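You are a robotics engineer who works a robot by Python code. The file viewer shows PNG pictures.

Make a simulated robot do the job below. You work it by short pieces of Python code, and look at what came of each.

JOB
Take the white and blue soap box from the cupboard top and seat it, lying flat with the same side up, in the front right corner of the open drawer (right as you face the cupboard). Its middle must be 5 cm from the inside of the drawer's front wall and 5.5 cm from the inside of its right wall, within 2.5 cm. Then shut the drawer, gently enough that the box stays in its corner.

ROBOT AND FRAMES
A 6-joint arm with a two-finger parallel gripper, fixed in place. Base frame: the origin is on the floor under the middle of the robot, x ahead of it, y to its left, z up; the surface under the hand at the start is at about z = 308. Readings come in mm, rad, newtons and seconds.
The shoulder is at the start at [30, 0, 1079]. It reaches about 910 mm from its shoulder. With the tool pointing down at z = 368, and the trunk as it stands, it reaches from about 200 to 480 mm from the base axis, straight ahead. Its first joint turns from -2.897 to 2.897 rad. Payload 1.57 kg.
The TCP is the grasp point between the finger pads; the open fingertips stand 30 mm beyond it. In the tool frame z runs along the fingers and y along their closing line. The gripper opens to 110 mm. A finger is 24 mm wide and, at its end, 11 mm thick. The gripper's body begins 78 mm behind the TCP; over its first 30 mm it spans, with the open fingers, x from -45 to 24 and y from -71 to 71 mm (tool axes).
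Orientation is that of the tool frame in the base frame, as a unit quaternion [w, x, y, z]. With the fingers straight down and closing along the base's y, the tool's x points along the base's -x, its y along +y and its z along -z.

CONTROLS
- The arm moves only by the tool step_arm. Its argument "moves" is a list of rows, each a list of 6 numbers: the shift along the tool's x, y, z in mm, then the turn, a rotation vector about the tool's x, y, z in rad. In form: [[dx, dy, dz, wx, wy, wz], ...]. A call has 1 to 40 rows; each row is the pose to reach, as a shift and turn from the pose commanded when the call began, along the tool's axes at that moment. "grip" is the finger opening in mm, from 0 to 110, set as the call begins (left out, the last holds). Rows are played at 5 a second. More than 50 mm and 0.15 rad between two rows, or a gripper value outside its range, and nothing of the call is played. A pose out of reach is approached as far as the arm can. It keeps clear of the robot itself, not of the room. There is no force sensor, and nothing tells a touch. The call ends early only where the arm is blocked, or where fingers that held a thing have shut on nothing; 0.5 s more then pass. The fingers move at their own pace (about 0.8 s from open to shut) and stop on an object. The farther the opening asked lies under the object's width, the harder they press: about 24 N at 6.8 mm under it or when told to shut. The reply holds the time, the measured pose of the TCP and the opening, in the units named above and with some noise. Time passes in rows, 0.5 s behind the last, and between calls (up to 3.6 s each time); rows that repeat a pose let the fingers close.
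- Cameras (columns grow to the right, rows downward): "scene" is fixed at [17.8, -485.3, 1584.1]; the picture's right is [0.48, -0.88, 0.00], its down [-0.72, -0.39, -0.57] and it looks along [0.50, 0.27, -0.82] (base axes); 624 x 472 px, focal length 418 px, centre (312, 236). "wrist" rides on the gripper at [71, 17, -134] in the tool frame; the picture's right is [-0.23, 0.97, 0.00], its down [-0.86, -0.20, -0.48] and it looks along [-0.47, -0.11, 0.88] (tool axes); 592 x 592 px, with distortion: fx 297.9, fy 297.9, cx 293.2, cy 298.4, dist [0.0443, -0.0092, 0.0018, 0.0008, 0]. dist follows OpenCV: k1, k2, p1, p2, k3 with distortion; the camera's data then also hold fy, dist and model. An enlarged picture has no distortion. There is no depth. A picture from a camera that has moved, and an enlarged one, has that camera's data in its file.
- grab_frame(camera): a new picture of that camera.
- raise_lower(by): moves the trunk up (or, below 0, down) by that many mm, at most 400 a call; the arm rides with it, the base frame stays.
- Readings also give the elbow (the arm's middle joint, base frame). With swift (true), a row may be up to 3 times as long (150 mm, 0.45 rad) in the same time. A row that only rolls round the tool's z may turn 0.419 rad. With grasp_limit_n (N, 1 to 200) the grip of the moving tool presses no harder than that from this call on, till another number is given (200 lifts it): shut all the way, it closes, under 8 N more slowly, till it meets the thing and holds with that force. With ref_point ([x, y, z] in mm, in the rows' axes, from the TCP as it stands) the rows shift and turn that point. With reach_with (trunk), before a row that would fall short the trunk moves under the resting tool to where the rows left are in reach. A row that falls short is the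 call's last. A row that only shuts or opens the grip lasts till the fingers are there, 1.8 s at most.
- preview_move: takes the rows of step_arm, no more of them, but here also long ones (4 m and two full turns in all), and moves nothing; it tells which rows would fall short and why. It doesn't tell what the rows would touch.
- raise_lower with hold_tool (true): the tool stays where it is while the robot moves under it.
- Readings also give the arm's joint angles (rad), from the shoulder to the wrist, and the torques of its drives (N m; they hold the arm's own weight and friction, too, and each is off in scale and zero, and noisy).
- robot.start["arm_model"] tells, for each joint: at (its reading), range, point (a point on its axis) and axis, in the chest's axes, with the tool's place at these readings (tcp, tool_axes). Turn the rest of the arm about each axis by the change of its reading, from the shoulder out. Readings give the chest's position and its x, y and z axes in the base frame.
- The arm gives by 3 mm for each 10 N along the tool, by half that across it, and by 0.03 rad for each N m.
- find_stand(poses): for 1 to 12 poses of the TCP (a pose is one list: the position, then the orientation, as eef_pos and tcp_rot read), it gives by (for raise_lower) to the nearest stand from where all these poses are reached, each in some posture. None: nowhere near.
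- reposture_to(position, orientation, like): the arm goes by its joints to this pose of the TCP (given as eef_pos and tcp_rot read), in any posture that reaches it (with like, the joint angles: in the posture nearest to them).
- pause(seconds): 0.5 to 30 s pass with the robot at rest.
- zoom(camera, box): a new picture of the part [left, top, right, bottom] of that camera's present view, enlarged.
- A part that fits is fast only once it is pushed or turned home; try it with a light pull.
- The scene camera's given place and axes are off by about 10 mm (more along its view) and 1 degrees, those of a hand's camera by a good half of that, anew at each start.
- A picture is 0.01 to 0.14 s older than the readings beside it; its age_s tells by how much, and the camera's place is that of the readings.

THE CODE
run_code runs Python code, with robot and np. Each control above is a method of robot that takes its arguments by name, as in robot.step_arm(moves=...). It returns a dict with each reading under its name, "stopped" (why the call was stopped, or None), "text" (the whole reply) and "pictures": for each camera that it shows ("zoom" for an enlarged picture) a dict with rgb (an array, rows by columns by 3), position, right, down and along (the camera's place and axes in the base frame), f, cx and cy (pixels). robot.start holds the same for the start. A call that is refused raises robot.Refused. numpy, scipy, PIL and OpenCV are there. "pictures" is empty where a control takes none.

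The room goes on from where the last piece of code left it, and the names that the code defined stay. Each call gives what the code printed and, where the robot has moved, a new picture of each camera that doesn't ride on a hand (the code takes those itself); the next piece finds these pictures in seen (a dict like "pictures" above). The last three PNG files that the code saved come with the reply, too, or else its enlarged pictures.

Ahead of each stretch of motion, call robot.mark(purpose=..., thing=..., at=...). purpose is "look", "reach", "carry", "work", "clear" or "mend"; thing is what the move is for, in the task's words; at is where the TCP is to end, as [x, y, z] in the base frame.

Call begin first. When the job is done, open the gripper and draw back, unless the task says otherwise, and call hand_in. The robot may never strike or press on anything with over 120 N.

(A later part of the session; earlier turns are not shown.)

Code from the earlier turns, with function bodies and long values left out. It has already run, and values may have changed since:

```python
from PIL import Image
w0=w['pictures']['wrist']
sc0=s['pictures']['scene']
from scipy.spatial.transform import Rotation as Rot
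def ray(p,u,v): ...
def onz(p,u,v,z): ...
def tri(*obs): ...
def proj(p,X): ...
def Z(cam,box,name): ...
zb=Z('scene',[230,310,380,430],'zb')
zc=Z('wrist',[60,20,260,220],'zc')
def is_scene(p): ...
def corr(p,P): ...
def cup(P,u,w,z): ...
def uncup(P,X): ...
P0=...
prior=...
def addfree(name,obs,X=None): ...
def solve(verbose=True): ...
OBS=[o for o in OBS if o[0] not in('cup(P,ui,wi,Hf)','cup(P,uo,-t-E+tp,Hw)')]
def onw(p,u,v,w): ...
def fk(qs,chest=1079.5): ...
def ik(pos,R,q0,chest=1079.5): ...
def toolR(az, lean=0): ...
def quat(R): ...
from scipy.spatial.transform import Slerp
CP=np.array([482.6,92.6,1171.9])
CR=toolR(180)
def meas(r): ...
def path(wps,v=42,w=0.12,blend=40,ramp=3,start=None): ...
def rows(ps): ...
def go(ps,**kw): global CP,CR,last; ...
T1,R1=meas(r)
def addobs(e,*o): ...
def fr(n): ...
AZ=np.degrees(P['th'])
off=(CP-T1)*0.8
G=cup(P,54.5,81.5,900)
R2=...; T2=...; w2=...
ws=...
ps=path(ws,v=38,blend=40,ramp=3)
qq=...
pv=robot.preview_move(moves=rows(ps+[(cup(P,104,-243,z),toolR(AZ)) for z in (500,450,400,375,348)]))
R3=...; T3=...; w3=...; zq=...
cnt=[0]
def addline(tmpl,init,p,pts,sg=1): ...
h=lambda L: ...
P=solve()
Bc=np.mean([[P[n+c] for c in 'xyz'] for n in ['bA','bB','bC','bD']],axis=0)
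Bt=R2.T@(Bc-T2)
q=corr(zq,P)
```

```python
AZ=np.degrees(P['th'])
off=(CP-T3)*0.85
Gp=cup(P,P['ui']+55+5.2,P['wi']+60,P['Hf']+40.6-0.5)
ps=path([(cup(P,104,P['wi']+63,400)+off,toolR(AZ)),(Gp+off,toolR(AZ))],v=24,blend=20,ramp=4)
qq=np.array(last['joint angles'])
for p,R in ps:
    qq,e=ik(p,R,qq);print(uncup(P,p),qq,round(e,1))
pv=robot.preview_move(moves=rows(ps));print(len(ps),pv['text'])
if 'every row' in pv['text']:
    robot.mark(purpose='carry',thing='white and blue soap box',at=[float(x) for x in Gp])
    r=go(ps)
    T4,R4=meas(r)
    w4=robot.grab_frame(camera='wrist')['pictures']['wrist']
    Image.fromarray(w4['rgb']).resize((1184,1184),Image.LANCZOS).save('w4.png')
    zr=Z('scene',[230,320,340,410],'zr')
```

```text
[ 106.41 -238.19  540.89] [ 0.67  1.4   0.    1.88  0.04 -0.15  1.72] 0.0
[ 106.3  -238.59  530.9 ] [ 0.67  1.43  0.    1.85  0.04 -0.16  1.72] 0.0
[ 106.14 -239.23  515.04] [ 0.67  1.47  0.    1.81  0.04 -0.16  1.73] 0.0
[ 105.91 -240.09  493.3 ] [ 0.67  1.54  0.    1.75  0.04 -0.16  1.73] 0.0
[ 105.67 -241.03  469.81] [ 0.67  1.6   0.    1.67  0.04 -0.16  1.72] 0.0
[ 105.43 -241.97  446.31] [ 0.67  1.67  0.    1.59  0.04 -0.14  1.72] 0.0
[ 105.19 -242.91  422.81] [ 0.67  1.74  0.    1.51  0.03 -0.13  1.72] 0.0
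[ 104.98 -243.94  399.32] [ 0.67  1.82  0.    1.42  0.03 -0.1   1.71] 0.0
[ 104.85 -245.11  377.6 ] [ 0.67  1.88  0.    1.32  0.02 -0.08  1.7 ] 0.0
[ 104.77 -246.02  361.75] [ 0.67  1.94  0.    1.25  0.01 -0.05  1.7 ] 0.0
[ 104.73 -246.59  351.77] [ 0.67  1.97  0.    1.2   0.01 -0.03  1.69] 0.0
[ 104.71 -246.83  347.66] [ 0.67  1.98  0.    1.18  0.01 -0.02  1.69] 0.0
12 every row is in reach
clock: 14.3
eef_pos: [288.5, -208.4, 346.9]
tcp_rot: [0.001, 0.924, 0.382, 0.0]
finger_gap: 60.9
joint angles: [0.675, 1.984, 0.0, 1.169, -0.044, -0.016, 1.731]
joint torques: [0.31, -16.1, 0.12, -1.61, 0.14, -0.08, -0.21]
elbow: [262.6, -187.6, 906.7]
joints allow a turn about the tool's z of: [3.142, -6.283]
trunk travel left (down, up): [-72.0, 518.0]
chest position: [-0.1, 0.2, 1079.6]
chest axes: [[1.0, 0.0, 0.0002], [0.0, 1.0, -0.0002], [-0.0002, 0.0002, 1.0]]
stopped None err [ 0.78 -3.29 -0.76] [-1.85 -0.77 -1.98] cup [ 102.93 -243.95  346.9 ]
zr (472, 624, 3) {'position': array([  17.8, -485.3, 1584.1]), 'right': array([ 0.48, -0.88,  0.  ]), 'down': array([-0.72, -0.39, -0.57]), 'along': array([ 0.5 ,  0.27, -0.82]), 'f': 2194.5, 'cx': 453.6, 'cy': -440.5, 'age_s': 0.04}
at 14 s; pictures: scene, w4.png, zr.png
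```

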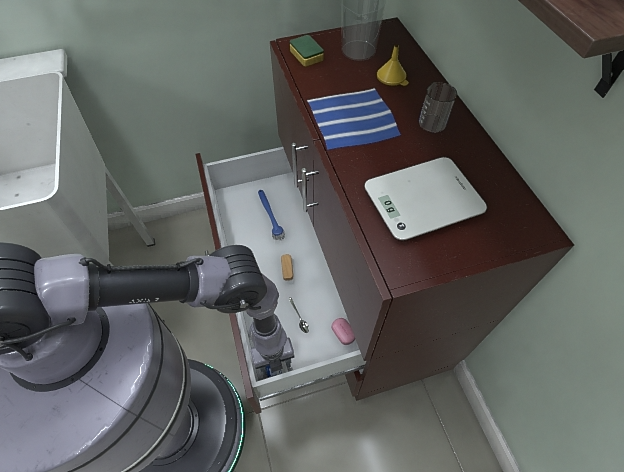

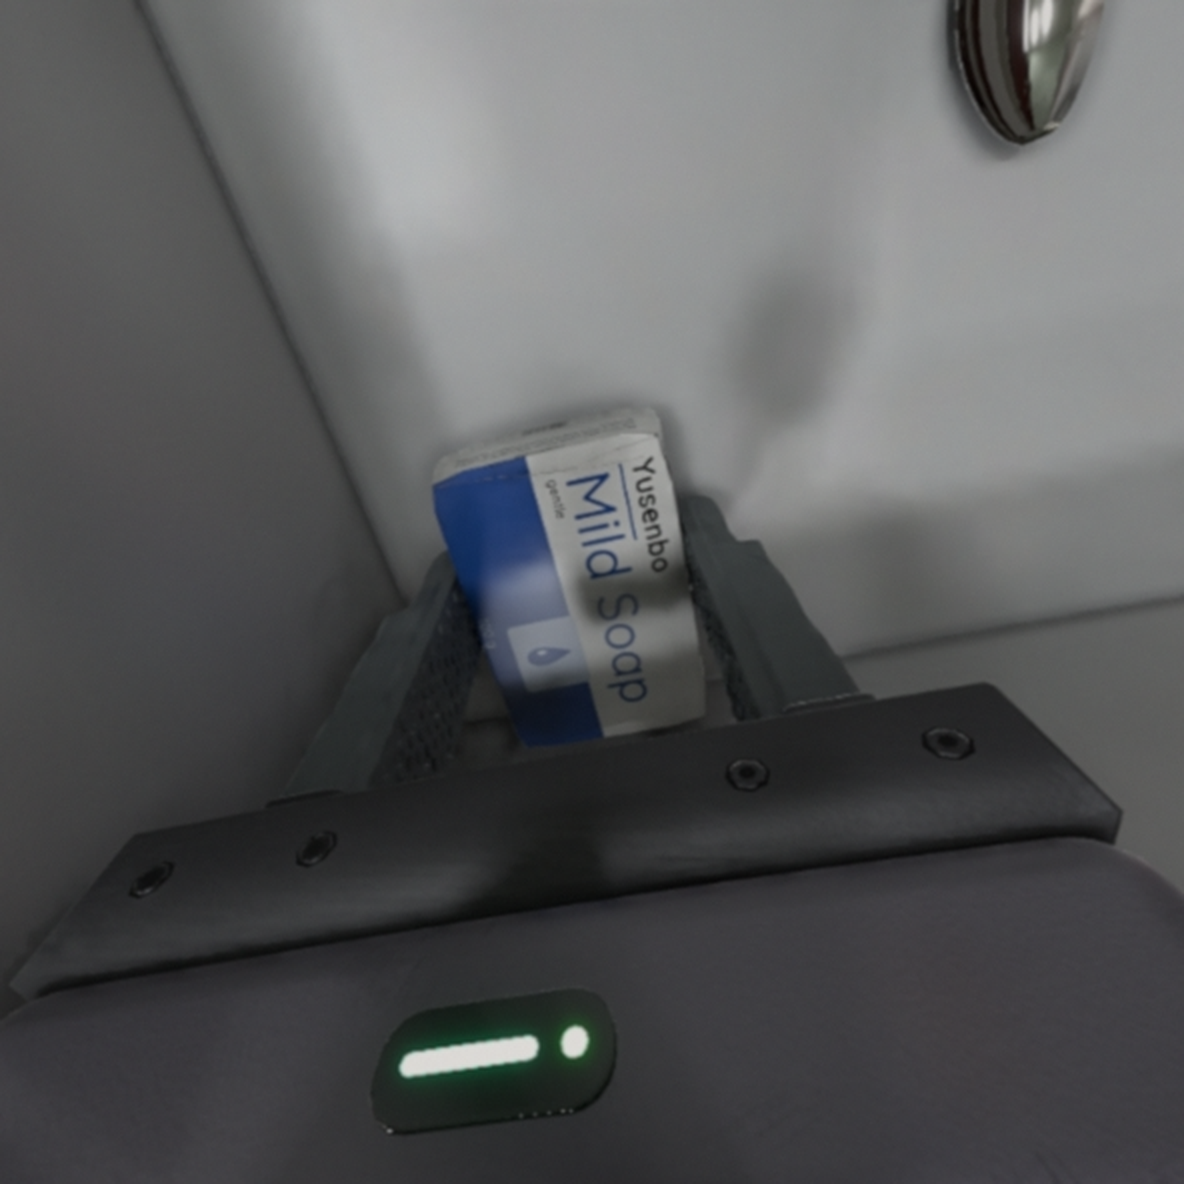

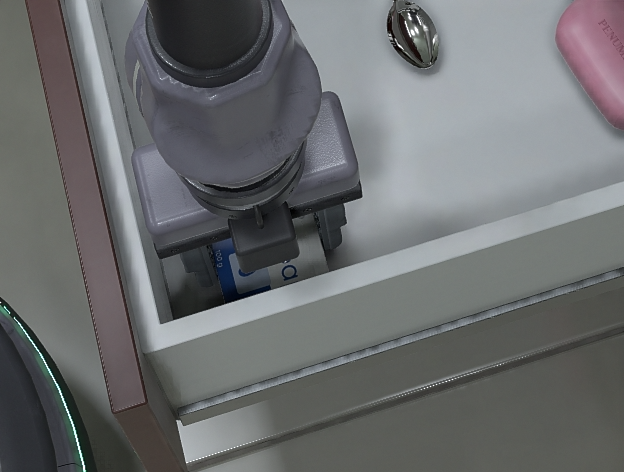

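```python
P0.update(P)
addline('cup(P,#,wi,Hf)',150,w4,h([(138,0),(280,322),(402,600)]))
addline('cup(P,ui,#,Hf)',-150,w4,h([(850,657),(1180,598),(480,719)]))
addobs(fr('sptip'),(w4,1023/2,143/2,2))
prior.pop('Hf',None)
import io,contextlib
with contextlib.redirect_stdout(io.StringIO()): P=solve(False)
print({k:round(P[k],1) for k in ['x0','y0','Hf','H','ui','wi','t','E','Hp','Hb','zh','wh']})
b=uncup(P,T4+R4@Bt);print('box from right',b[0]-P['ui'],'from front',b[1]-P['wi'],'bottom over floor',T4[2]-(T2[2]-P['H'])-P['Hf'])
AZ=np.degrees(P['th']);A=cup(P,1,0,0)-cup(P,0,0,0);N=cup(P,0,1,0)-cup(P,0,0,0)
def pushR(az,tilt,side=0):
    # fingers swing toward the cupboard by tilt, and toward the left by side (deg)
    return Rot.from_rotvec(np.cross([0,0,-1.],N)*np.radians(tilt)+np.cross([0,0,-1.],A)*np.radians(side)).as_matrix()@toolR(AZ+az)
def tip(u,w,z,R): return (cup(P,u,w,z)-30*R[:,2],R)
for u,az,t0,t1,sd in [(320,90,25,35,10),(320,45,25,35,10),(320,0,25,35,15),(450,45,25,38,20),(450,90,25,38,20)]:
    Ra=pushR(az,t0,sd);Rb=pushR(az,t1,sd)
    ws=[(cup(P,105,-238,420),toolR(AZ)),(cup(P,120,-215,540),pushR(az*.1,5,0)),tip(u-30,-375,530,Ra),tip(u,-365,445,Ra)]
    p1=path(ws,v=38,blend=30);p2=path([tip(u,-30,445,Rb)],v=16,start=p1[-1])
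    qq=np.array(last['joint angles']);Q=[];E_=[]
    for p,R in p1+p2:
        qq,e=ik(p,R,qq);Q.append(qq);E_.append(e)
    Q=np.array(Q);print((u,az,t0,t1,sd),len(p1),len(p2),'min',Q.min(0),'max',Q.max(0),'step',np.abs(np.diff(Q,axis=0)).max(0),'err',max(E_))
    print('   ',robot.preview_move(moves=rows(p1+p2[2::3]+[p2[-1]]))['text'])
```

```text
{'x0': np.float64(388.3), 'y0': np.float64(-453.7), 'Hf': np.float64(307.8), 'H': np.float64(859.0), 'ui': np.float64(43.5), 'wi': np.float64(-305.1), 't': np.float64(19.7), 'E': np.float64(314.6), 'Hp': np.float64(477.1), 'Hb': np.float64(483.9), 'zh': np.float64(381.5), 'wh': np.float64(-373.0)}
box from right 54.32013976624866 from front 62.59361232729594 bottom over floor -1.4184334887095815
(320, 90, 25, 35, 10) 23 24 min [-0.36  1.4   0.    1.07  0.01 -1.15  0.25] max [ 0.67  1.96  0.    2.21  0.69 -0.04  1.7 ] step [0.09 0.11 0.   0.13 0.06 0.1  0.06] err 1.2345307341169501e-11
    every row is in reach
(320, 45, 25, 35, 10) 17 24 min [-0.36  1.41  0.    1.07  0.01 -1.14  1.03] max [ 0.67  1.95  0.    2.2   0.69 -0.04  1.94] step [0.18 0.11 0.   0.13 0.1  0.18 0.06] err 8.188935940602371e-12
    every row is in reach
(320, 0, 25, 35, 15) 17 24 min [-0.31  1.41  0.    1.09  0.01 -1.31  1.69] max [ 0.67  1.96  0.    2.22  0.64 -0.04  2.81] step [0.19 0.11 0.   0.13 0.13 0.2  0.18] err 1.9722936346101525e-11
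    would fall short: row 13, 14 (row 13: the arm would meet the robot's body; short by 25.0 mm and 0.035 rad; another posture of the arm reaches the last pose; with reach_with the robot looks for a place from which the rows are in reach)
(450, 45, 25, 38, 20) 20 24 min [-0.47  1.41  0.    0.66  0.01 -0.99  1.03] max [ 0.67  1.99  0.    2.08  0.67 -0.04  2.01] step [0.13 0.11 0.   0.13 0.07 0.13 0.07] err 3.074106264250298e-12
    every row is in reach
(450, 90, 25, 38, 20) 23 24 min [-0.47  1.41  0.    0.66  0.01 -0.99  0.25] max [ 0.67  1.99  0.    2.08  0.67 -0.04  1.7 ] step [0.1  0.11 0.   0.13 0.05 0.11 0.07] err 2.1038840171074328e-12
    every row is in reach
at 14 s; pictures: scene
```

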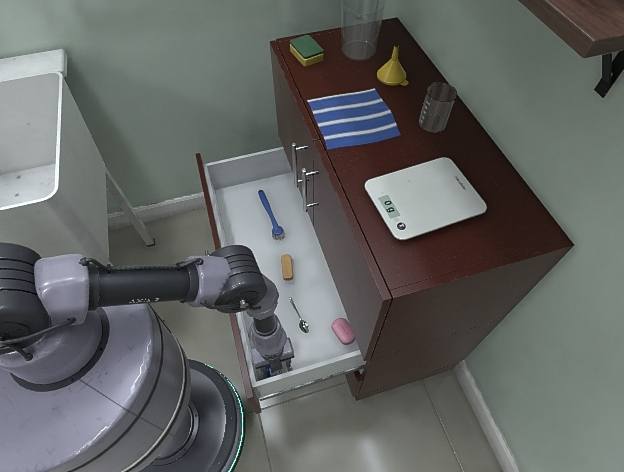

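```python
c=uncup(P,CP)
up=cup(P,c[0]+8,c[1]+4,535)
ps=[(CP,CR)]*3+path([(cup(P,c[0],c[1]+1,390),CR),(up,CR)],v=36,blend=15,ramp=2.5)
robot.mark(purpose='clear',thing='white and blue soap box',at=[float(x) for x in up])
r=go(ps,grip=74)
T5,R5=meas(r)
w5=robot.grab_frame(camera='wrist')['pictures']['wrist']
Image.fromarray(w5['rgb']).resize((1184,1184),Image.LANCZOS).save('w5.png')
zs=Z('wrist',[200,160,360,320],'zs')
q=corr(sc0,P)
for z in (800,900):print('sink',z,onz(q,57,200,z),onz(q,0,210,z))
print('leg',onz(q,151,245,0))
```

```text
clock: 17.1
eef_pos: [297.1, -202.3, 531.5]
tcp_rot: [0.001, 0.924, 0.382, 0.0]
finger_gap: 73.8
joint angles: [0.651, 1.421, 0.0, 1.869, 0.042, -0.175, 1.751]
joint torques: [-0.13, -17.41, 0.1, -0.45, -0.07, 0.05, -0.06]
elbow: [301.7, -209.8, 1095.6]
joints allow a turn about the tool's z of: [1.222, -4.712]
trunk travel left (down, up): [-72.0, 518.0]
chest position: [0.1, 0.1, 1079.5]
chest axes: [[1.0, 0.0, 0.0], [0.0, 1.0, -0.0001], [0.0, 0.0001, 1.0]]
stopped None err [ 0.9  -0.02 -3.5 ] [-1.85 -0.77 -1.98] cup [ 113.36 -242.17  531.5 ]
zs (592, 592, 3) {'position': array([ 357.7, -163.3,  665. ]), 'right': array([ 0.53, -0.85,  0.  ]), 'down': array([-0.75, -0.46,  0.48]), 'along': array([-0.41, -0.25, -0.88]), 'f': 1106.6, 'cx': 344.6, 'cy': 511.2, 'age_s': 0.036}
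sink 800 [282.71 355.62 800.  ] [198.28 452.07 800.  ]
sink 900 [248.83 248.56 900.  ] [175.21 332.66 900.  ]
leg [563.8  638.33   0.  ]
at 17 s; pictures: scene, w5.png, zs.png
```

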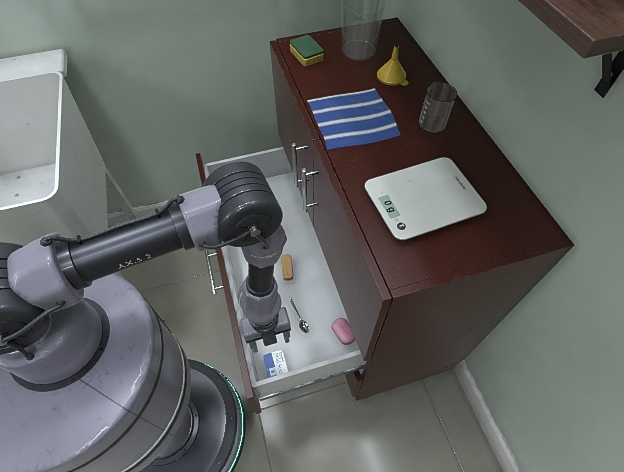

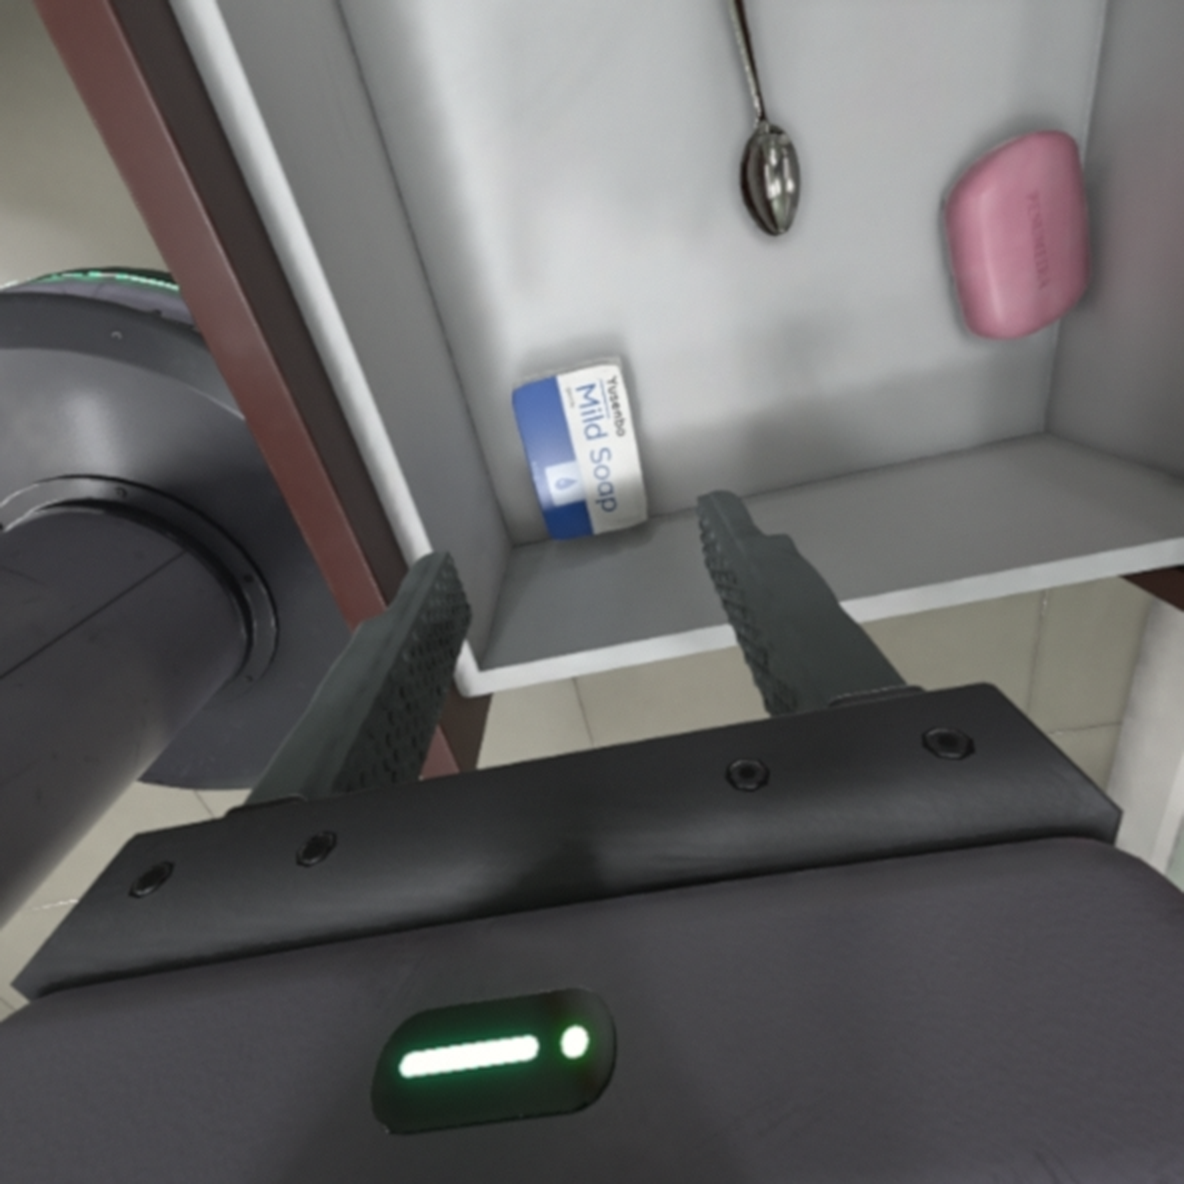

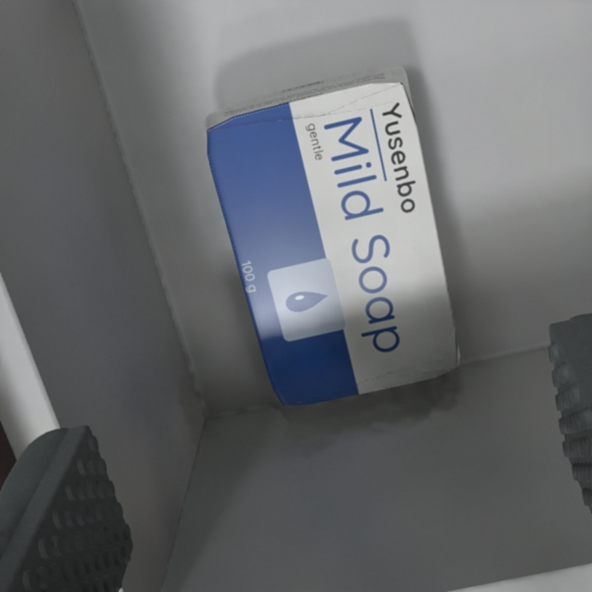

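```python
q=corr(zs,P)
cs=np.array([uncup(P,onz(q,u,v,P['Hf']+32.5)) for u,v in [(207,129),(407,82),(455,370),(282,405)]]);cn=uncup(P,onz(q,205,418,P['Hf']))
print(cs,'corner',cn,'middle from corner (right wall, front wall)',(cs.mean(0)-cn)[:2])
qs=corr(sc0,P);qw=corr(w0,P)
for z in (800,830,860,890,920):
    print(z,uncup(P,onz(qs,59,185,z)),uncup(P,onz(qw,550,42,z)),'front',uncup(P,onz(qs,20,206,z)))
def pushR(tilt,side):
    return Rot.from_rotvec(np.cross([0,0,-1.],A)*np.radians(side)).as_matrix()@toolR(AZ+90,tilt)
def edge(u,w,z,R): return (cup(P,u,w,z)-R@np.array([-11.5,0,30]),R)   # leading edge of the fingertips
wf=-P['t']-P['E']
Ra=pushR(25,20);Rb=pushR(36,20)
Rm=Slerp([0,1],Rot.from_matrix([CR,Ra]))(0.8).as_matrix()
p1=path([edge(390,wf-32,515,Rm),edge(440,wf-20,442,Ra)],v=38,w=0.125,blend=30,ramp=2.5)
p2=path([edge(440,-P['t'],442,Rb)],v=16,start=p1[-1],ramp=4)
qq=np.array(last['joint angles'])
for p,R in p1+p2[3::4]+p2[-1:]:
    qq,e=ik(p,R,qq);pts=fk(qq)[2];print('tip',uncup(P,p+R@[-11.5,0,30]).round(),'cam',uncup(P,p+R@[85,17,-140]).round(),'wrist',uncup(P,pts[5]).round(),'elbow',uncup(P,pts[3]).round(),qq,round(e,1))
print(len(p1),len(p2),robot.preview_move(moves=rows(p1+p2[2::3]+[p2[-1]]))['text'])
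```

```text
[[ 142.03 -272.51  340.29]
 [ 141.44 -215.01  340.29]
 [  54.71 -217.29  340.29]
 [  55.65 -273.14  340.29]] corner [  44.06 -305.57  307.79] middle from corner (right wall, front wall) [54.4  61.08]
800 [ 545.97 -643.43  800.  ] [ 641.42 -644.28  800.  ] front [ 504.99 -730.3   800.  ]
830 [ 514.22 -628.04  830.  ] [ 627.9  -628.86  830.  ] front [ 474.82 -711.58  830.  ]
860 [ 482.47 -612.66  860.  ] [ 614.39 -613.44  860.  ] front [ 444.64 -692.86  860.  ]
890 [ 450.72 -597.27  890.  ] [ 600.88 -598.01  890.  ] front [ 414.46 -674.13  890.  ]
920 [ 418.97 -581.88  920.  ] [ 587.36 -582.59  920.  ] front [ 384.28 -655.41  920.  ]
tip [ 109. -246.  505.] cam [ 206. -234.  675.] wrist [ 121. -250.  778.] elbow [ 123. -234. 1097.] [ 0.62  1.42  0.    1.89  0.07 -0.21  1.73] 0.0
tip [ 127. -254.  505.] cam [ 225. -255.  675.] wrist [ 139. -267.  778.] elbow [ 146. -238. 1096.] [ 0.56  1.42  0.    1.93  0.12 -0.29  1.71] 0.0
tip [ 154. -265.  506.] cam [ 252. -285.  675.] wrist [ 165. -293.  778.] elbow [ 180. -248. 1093.] [ 0.45  1.43  0.    1.98  0.19 -0.41  1.7 ] 0.0
tip [ 181. -277.  507.] cam [ 277. -315.  674.] wrist [ 190. -318.  777.] elbow [ 216. -263. 1090.] [ 0.34  1.44  0.    2.01  0.25 -0.51  1.7 ] 0.0
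tip [ 209. -288.  508.] cam [ 300. -345.  672.] wrist [ 214. -343.  775.] elbow [ 252. -282. 1086.] [ 0.22  1.45  0.    2.04  0.32 -0.59  1.69] 0.0
tip [ 236. -300.  509.] cam [ 321. -374.  669.] wrist [ 236. -367.  773.] elbow [ 285. -306. 1083.] [ 0.1   1.46  0.    2.05  0.38 -0.66  1.68] 0.0
tip [ 265. -312.  510.] cam [ 341. -402.  666.] wrist [ 257. -391.  771.] elbow [ 316. -334. 1079.] [-0.02  1.47  0.    2.05  0.44 -0.72  1.66] 0.0
tip [ 293. -324.  511.] cam [ 359. -430.  662.] wrist [ 277. -413.  768.] elbow [ 342. -364. 1077.] [-0.13  1.47  0.    2.04  0.51 -0.76  1.62] 0.0
tip [ 321. -336.  512.] cam [ 375. -456.  658.] wrist [ 297. -435.  765.] elbow [ 363. -395. 1075.] [-0.24  1.48  0.    2.02  0.57 -0.79  1.57] 0.0
tip [ 350. -349.  513.] cam [ 391. -480.  653.] wrist [ 315. -456.  762.] elbow [ 379. -426. 1073.] [-0.34  1.48  0.    2.    0.63 -0.8   1.51] 0.0
tip [ 378. -360.  512.] cam [ 404. -502.  646.] wrist [ 332. -475.  756.] elbow [ 391. -453. 1069.] [-0.43  1.5   0.    1.96  0.69 -0.81  1.43] 0.0
tip [ 402. -363.  497.] cam [ 412. -513.  623.] wrist [ 344. -483.  735.] elbow [ 394. -466. 1050.] [-0.47  1.55  0.    1.87  0.71 -0.83  1.34] 0.0
tip [ 421. -359.  469.] cam [ 415. -514.  588.] wrist [ 351. -482.  702.] elbow [ 391. -469. 1018.] [-0.47  1.64  0.    1.75  0.71 -0.84  1.22] 0.0
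tip [ 435. -355.  450.] cam [ 417. -514.  564.] wrist [ 355. -481.  679.] elbow [ 386. -471.  997.] [-0.47  1.71  0.    1.65  0.7  -0.85  1.14] 0.0
tip [ 440. -354.  442.] cam [ 417. -514.  554.] wrist [ 357. -480.  670.] elbow [ 384. -471.  988.] [-0.47  1.73  0.    1.61  0.7  -0.84  1.11] 0.0
tip [ 440. -320.  442.] cam [ 418. -481.  551.] wrist [ 358. -450.  668.] elbow [ 373. -444.  986.] [-0.38  1.74  0.    1.57  0.67 -0.83  1.04] 0.0
tip [ 440. -257.  442.] cam [ 420. -423.  546.] wrist [ 360. -396.  663.] elbow [ 350. -402.  982.] [-0.24  1.75  0.    1.47  0.61 -0.78  0.92] 0.0
tip [ 440. -195.  442.] cam [ 422. -364.  540.] wrist [ 361. -342.  658.] elbow [ 326. -370.  974.] [-0.12  1.78  0.    1.34  0.57 -0.69  0.79] 0.0
tip [ 440. -132.  442.] cam [ 424. -305.  534.] wrist [ 363. -288.  653.] elbow [ 300. -349.  960.] [-0.02  1.82  0.    1.16  0.54 -0.58  0.64] 0.0
tip [440. -70. 442.] cam [ 427. -245.  528.] wrist [ 365. -233.  648.] elbow [ 274. -338.  935.] [ 0.07  1.9   0.    0.91  0.57 -0.42  0.45] 0.0
tip [440. -22. 442.] cam [ 428. -200.  524.] wrist [ 367. -192.  643.] elbow [ 249. -343.  899.] [ 0.12  2.02  0.    0.6   0.79 -0.25  0.08] 0.0
tip [440. -20. 442.] cam [ 428. -198.  524.] wrist [ 367. -189.  643.] elbow [ 247. -344.  895.] [ 0.12  2.03  0.    0.57  0.83 -0.24  0.03] 0.0
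15 25 every row is in reach
at 17 s; pictures: scene
```

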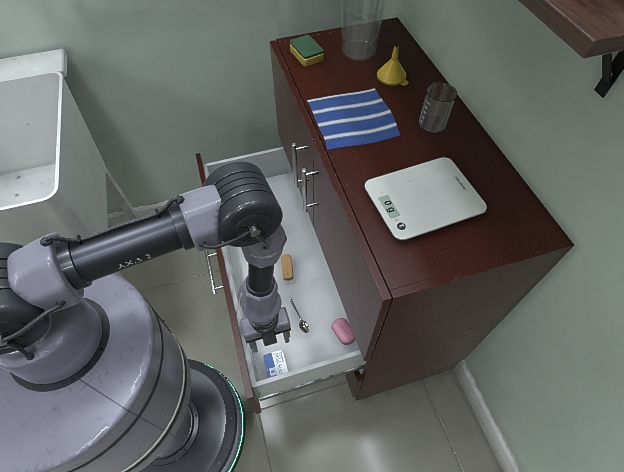

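```python
Ra=pushR(23,19);Rb=pushR(39,19)
Rm=Slerp([0,1],Rot.from_matrix([CR,Ra]))(0.8).as_matrix()
p1=path([edge(385,wf-34,524,Rm),edge(425,wf-18,446,Ra)],v=38,w=0.125,blend=30,ramp=2.5)
p2=path([edge(425,-P['t']+1,446,Rb)],v=14,start=p1[-1],ramp=5)
pv=robot.preview_move(moves=rows(p1+p2[2::3]+[p2[-1]]));print(len(p1),len(p2),pv['text'])
if 'every row' in pv['text']:
    robot.mark(purpose='reach',thing='drawer',at=[float(x) for x in p1[-1][0]])
    r=go(p1,grip=0)
    w6=robot.grab_frame(camera='wrist')['pictures']['wrist'];Image.fromarray(w6['rgb']).save('w6.png')
    if r['stopped'] is None and np.linalg.norm(meas(r)[0]-CP)<8:
        robot.mark(purpose='work',thing='drawer',at=[float(x) for x in p2[-1][0]])
        r=go(p2)
        T7,R7=meas(r);print('edge',uncup(P,T7+R7@[-11.5,0,30]))
        w7=robot.grab_frame(camera='wrist')['pictures']['wrist'];Image.fromarray(w7['rgb']).resize((1184,1184),Image.LANCZOS).save('w7.png')
        zt=Z('scene',[310,325,414,405],'zt')
```

```text
15 29 every row is in reach
clock: 20.5
eef_pos: [418.4, 107.0, 467.5]
tcp_rot: [0.242, 0.4, 0.881, 0.073]
finger_gap: 0.2
joint angles: [-0.424, 1.707, 0.0, 1.67, 0.623, -0.841, 1.127]
joint torques: [0.15, -17.38, 0.34, 0.35, -0.02, -0.38, -0.06]
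elbow: [335.5, 137.7, 997.2]
joints allow a turn about the tool's z of: [1.745, -4.014]
trunk travel left (down, up): [-72.0, 518.0]
chest position: [0.1, 0.0, 1079.5]
chest axes: [[1.0, 0.0, 0.0], [0.0, 1.0, 0.0], [0.0, 0.0, 1.0]]
stopped None err [ 0.02  0.57 -0.36] [-1.05  3.98  0.29] cup [ 417.89 -374.99  467.5 ]
clock: 26.5
eef_pos: [651.8, -122.8, 459.7]
tcp_rot: [0.36, 0.406, 0.84, 0.017]
finger_gap: 0.2
joint angles: [0.126, 1.993, 0.0, 0.681, 0.735, -0.358, 0.173]
joint torques: [6.03, -26.26, 0.07, -9.86, 0.03, -2.73, 0.07]
elbow: [324.5, -37.0, 904.7]
joints allow a turn about the tool's z of: [2.793, -3.142]
trunk travel left (down, up): [-72.0, 518.0]
chest position: [-0.8, -0.8, 1079.2]
chest axes: [[1.0, 0.0, 0.0007], [0.0, 1.0, -0.0004], [-0.0007, 0.0004, 1.0]]
stopped None err [-0.29  1.07 -1.5 ] [1.19 8.35 2.11] cup [420.32 -47.46 459.7 ]
edge [425.53 -19.76 444.29]
zt (472, 624, 3) {'position': array([  17.8, -485.3, 1584.1]), 'right': array([ 0.48, -0.88,  0.  ]), 'down': array([-0.72, -0.39, -0.57]), 'along': array([ 0.5 ,  0.27, -0.82]), 'f': 2468.8, 'cx': 17.0, 'cy': -525.1, 'age_s': 0.046}
at 27 s; pictures: scene, w6.png, w7.png, zt.png
```

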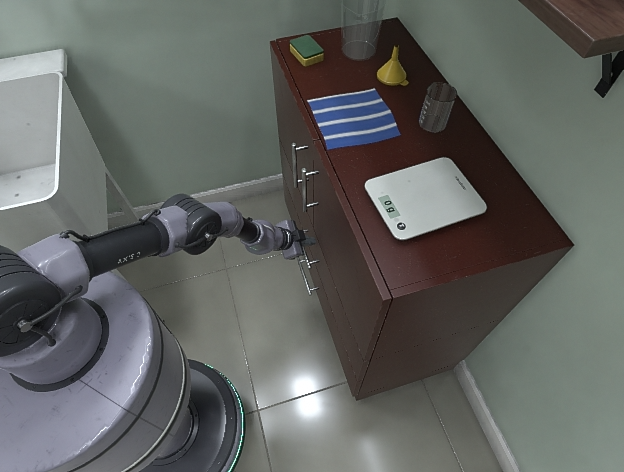

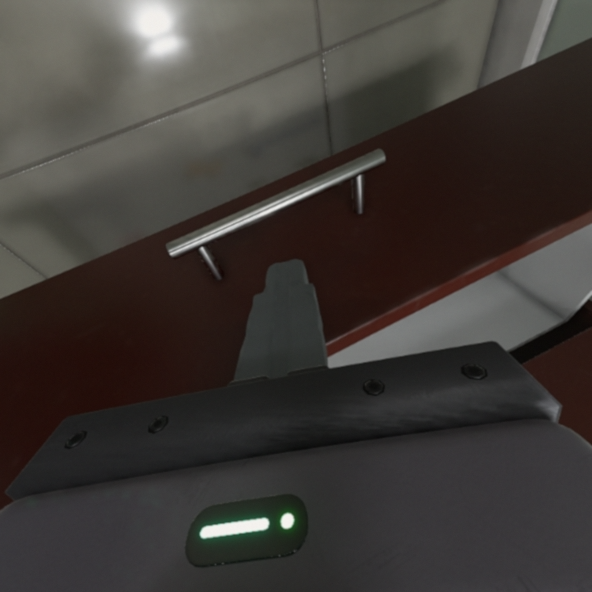

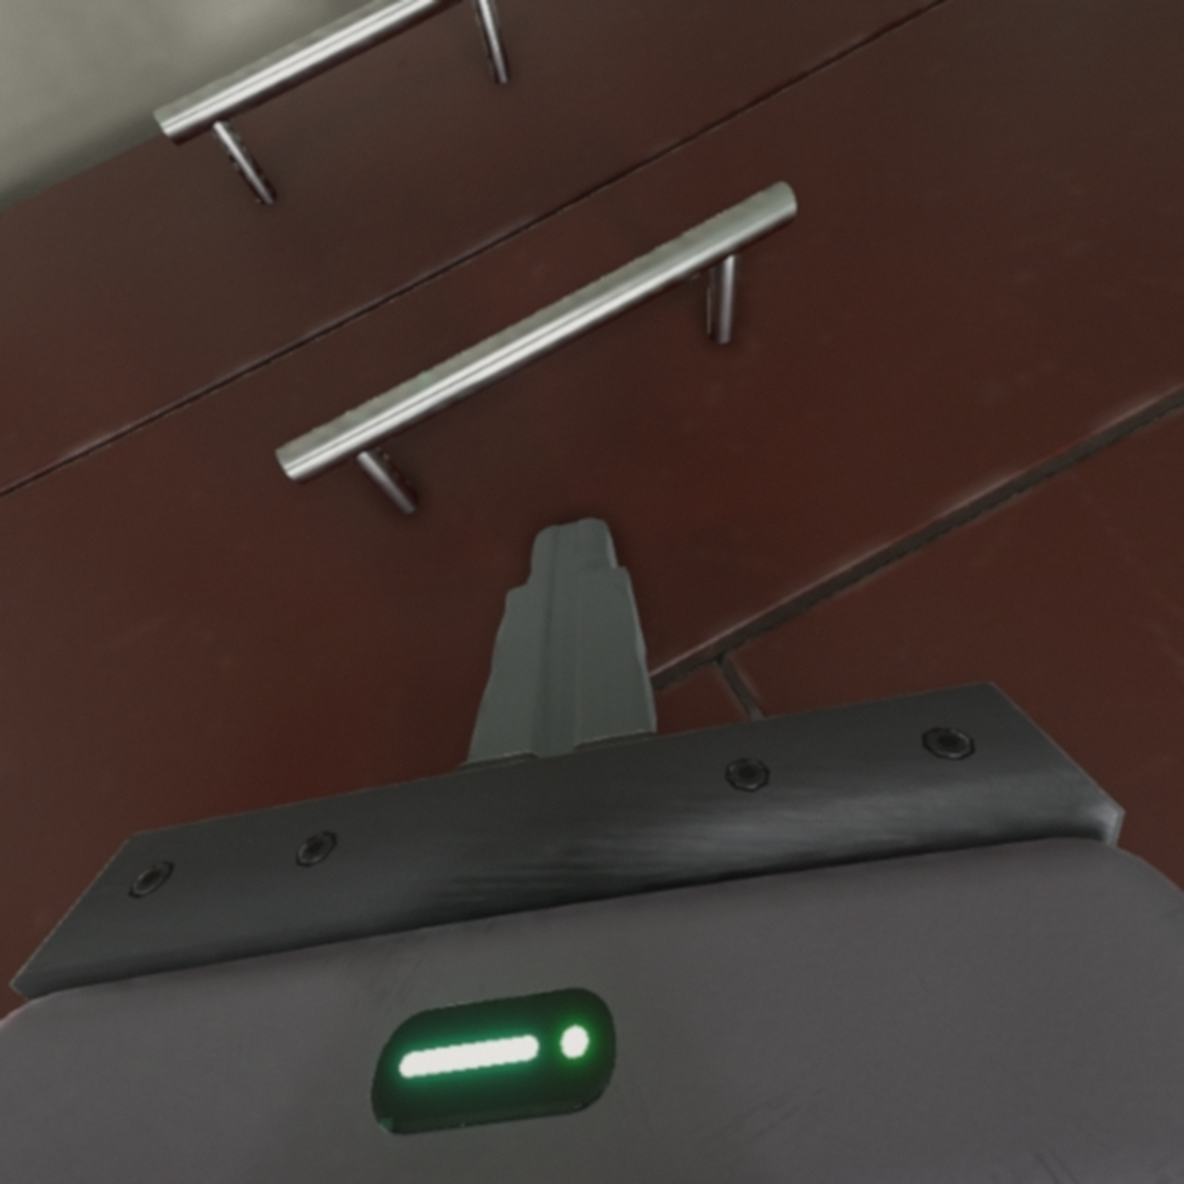

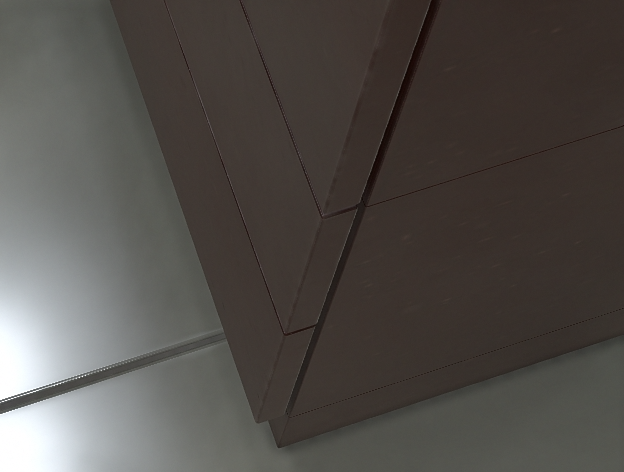

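```python
e=edge(415,-150,500,pushR(34,19))
ps=path([e],v=34,ramp=2)
robot.mark(purpose='clear',thing='drawer',at=[float(x) for x in e[0]])
r=go(ps,grip=110)
w8=robot.grab_frame(camera='wrist')['pictures']['wrist'];Image.fromarray(w8['rgb']).save('w8.png')
zu=Z('scene',[310,325,414,405],'zu')
zv=Z('scene',[280,80,500,250],'zv')
```

```text
clock: 28.3
eef_pos: [555.2, -40.7, 519.2]
tcp_rot: [0.328, 0.405, 0.852, 0.035]
finger_gap: 109.7
joint angles: [-0.028, 1.621, 0.0, 1.504, 0.576, -0.763, 0.735]
joint torques: [-0.21, -19.82, 0.21, -1.74, 0.04, -0.51, -0.05]
elbow: [369.0, 8.9, 1025.4]
joints allow a turn about the tool's z of: [2.269, -3.665]
trunk travel left (down, up): [-72.0, 518.0]
chest position: [0.2, -1.2, 1079.1]
chest axes: [[1.0, 0.0, -0.0001], [0.0, 1.0, 0.0001], [0.0001, -0.0001, 1.0]]
stopped None err [ 2.54 -0.97  1.76] [-2.04 -2.29 -0.61] cup [ 410.11 -173.82  519.2 ]
zu (472, 624, 3) {'position': array([  17.8, -485.3, 1584.1]), 'right': array([ 0.48, -0.88,  0.  ]), 'down': array([-0.72, -0.39, -0.57]), 'along': array([ 0.5 ,  0.27, -0.82]), 'f': 2468.8, 'cx': 17.0, 'cy': -525.1, 'age_s': 0.02}
zv (472, 624, 3) {'position': array([  17.8, -485.3, 1584.1]), 'right': array([ 0.48, -0.88,  0.  ]), 'down': array([-0.72, -0.39, -0.57]), 'along': array([ 0.5 ,  0.27, -0.82]), 'f': 1161.8, 'cx': 95.4, 'cy': 433.1, 'age_s': 0.02}
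at 28 s; pictures: scene, w8.png, zu.png, zv.png
```

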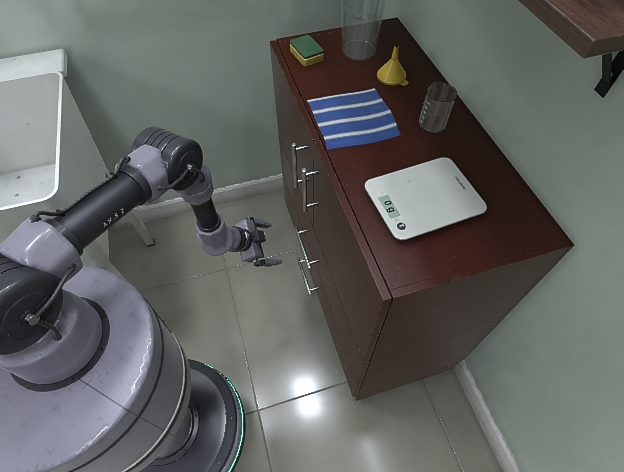

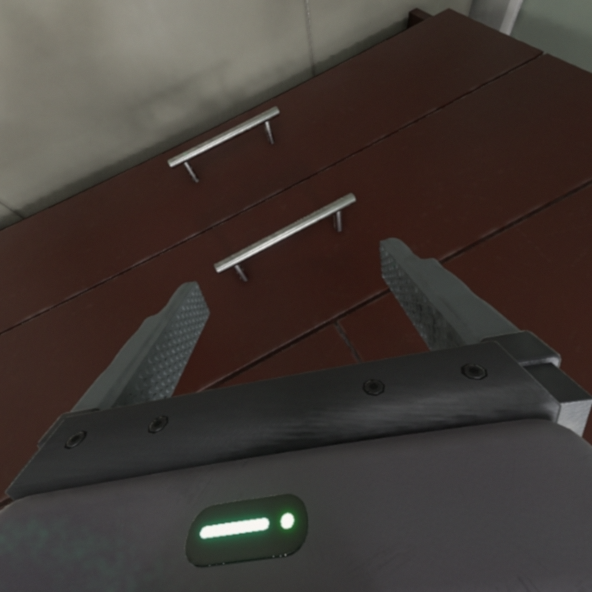

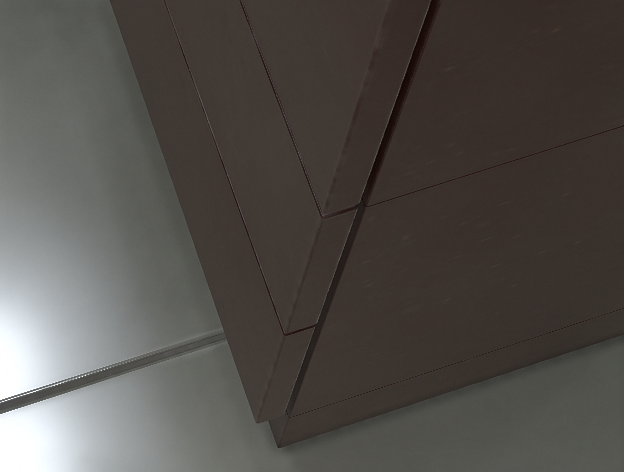

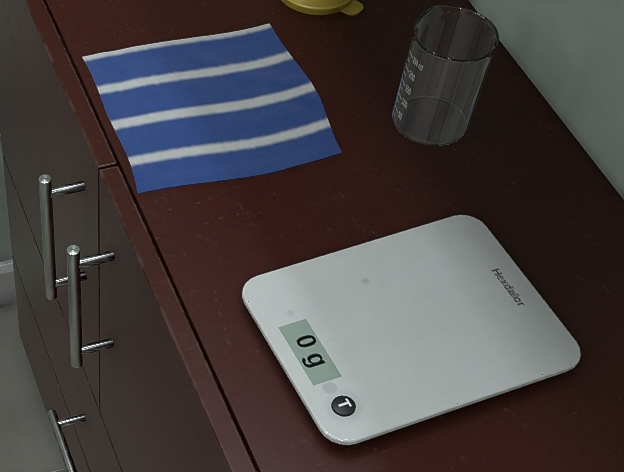

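Request:
hand_in()

```text
Handed in.
```

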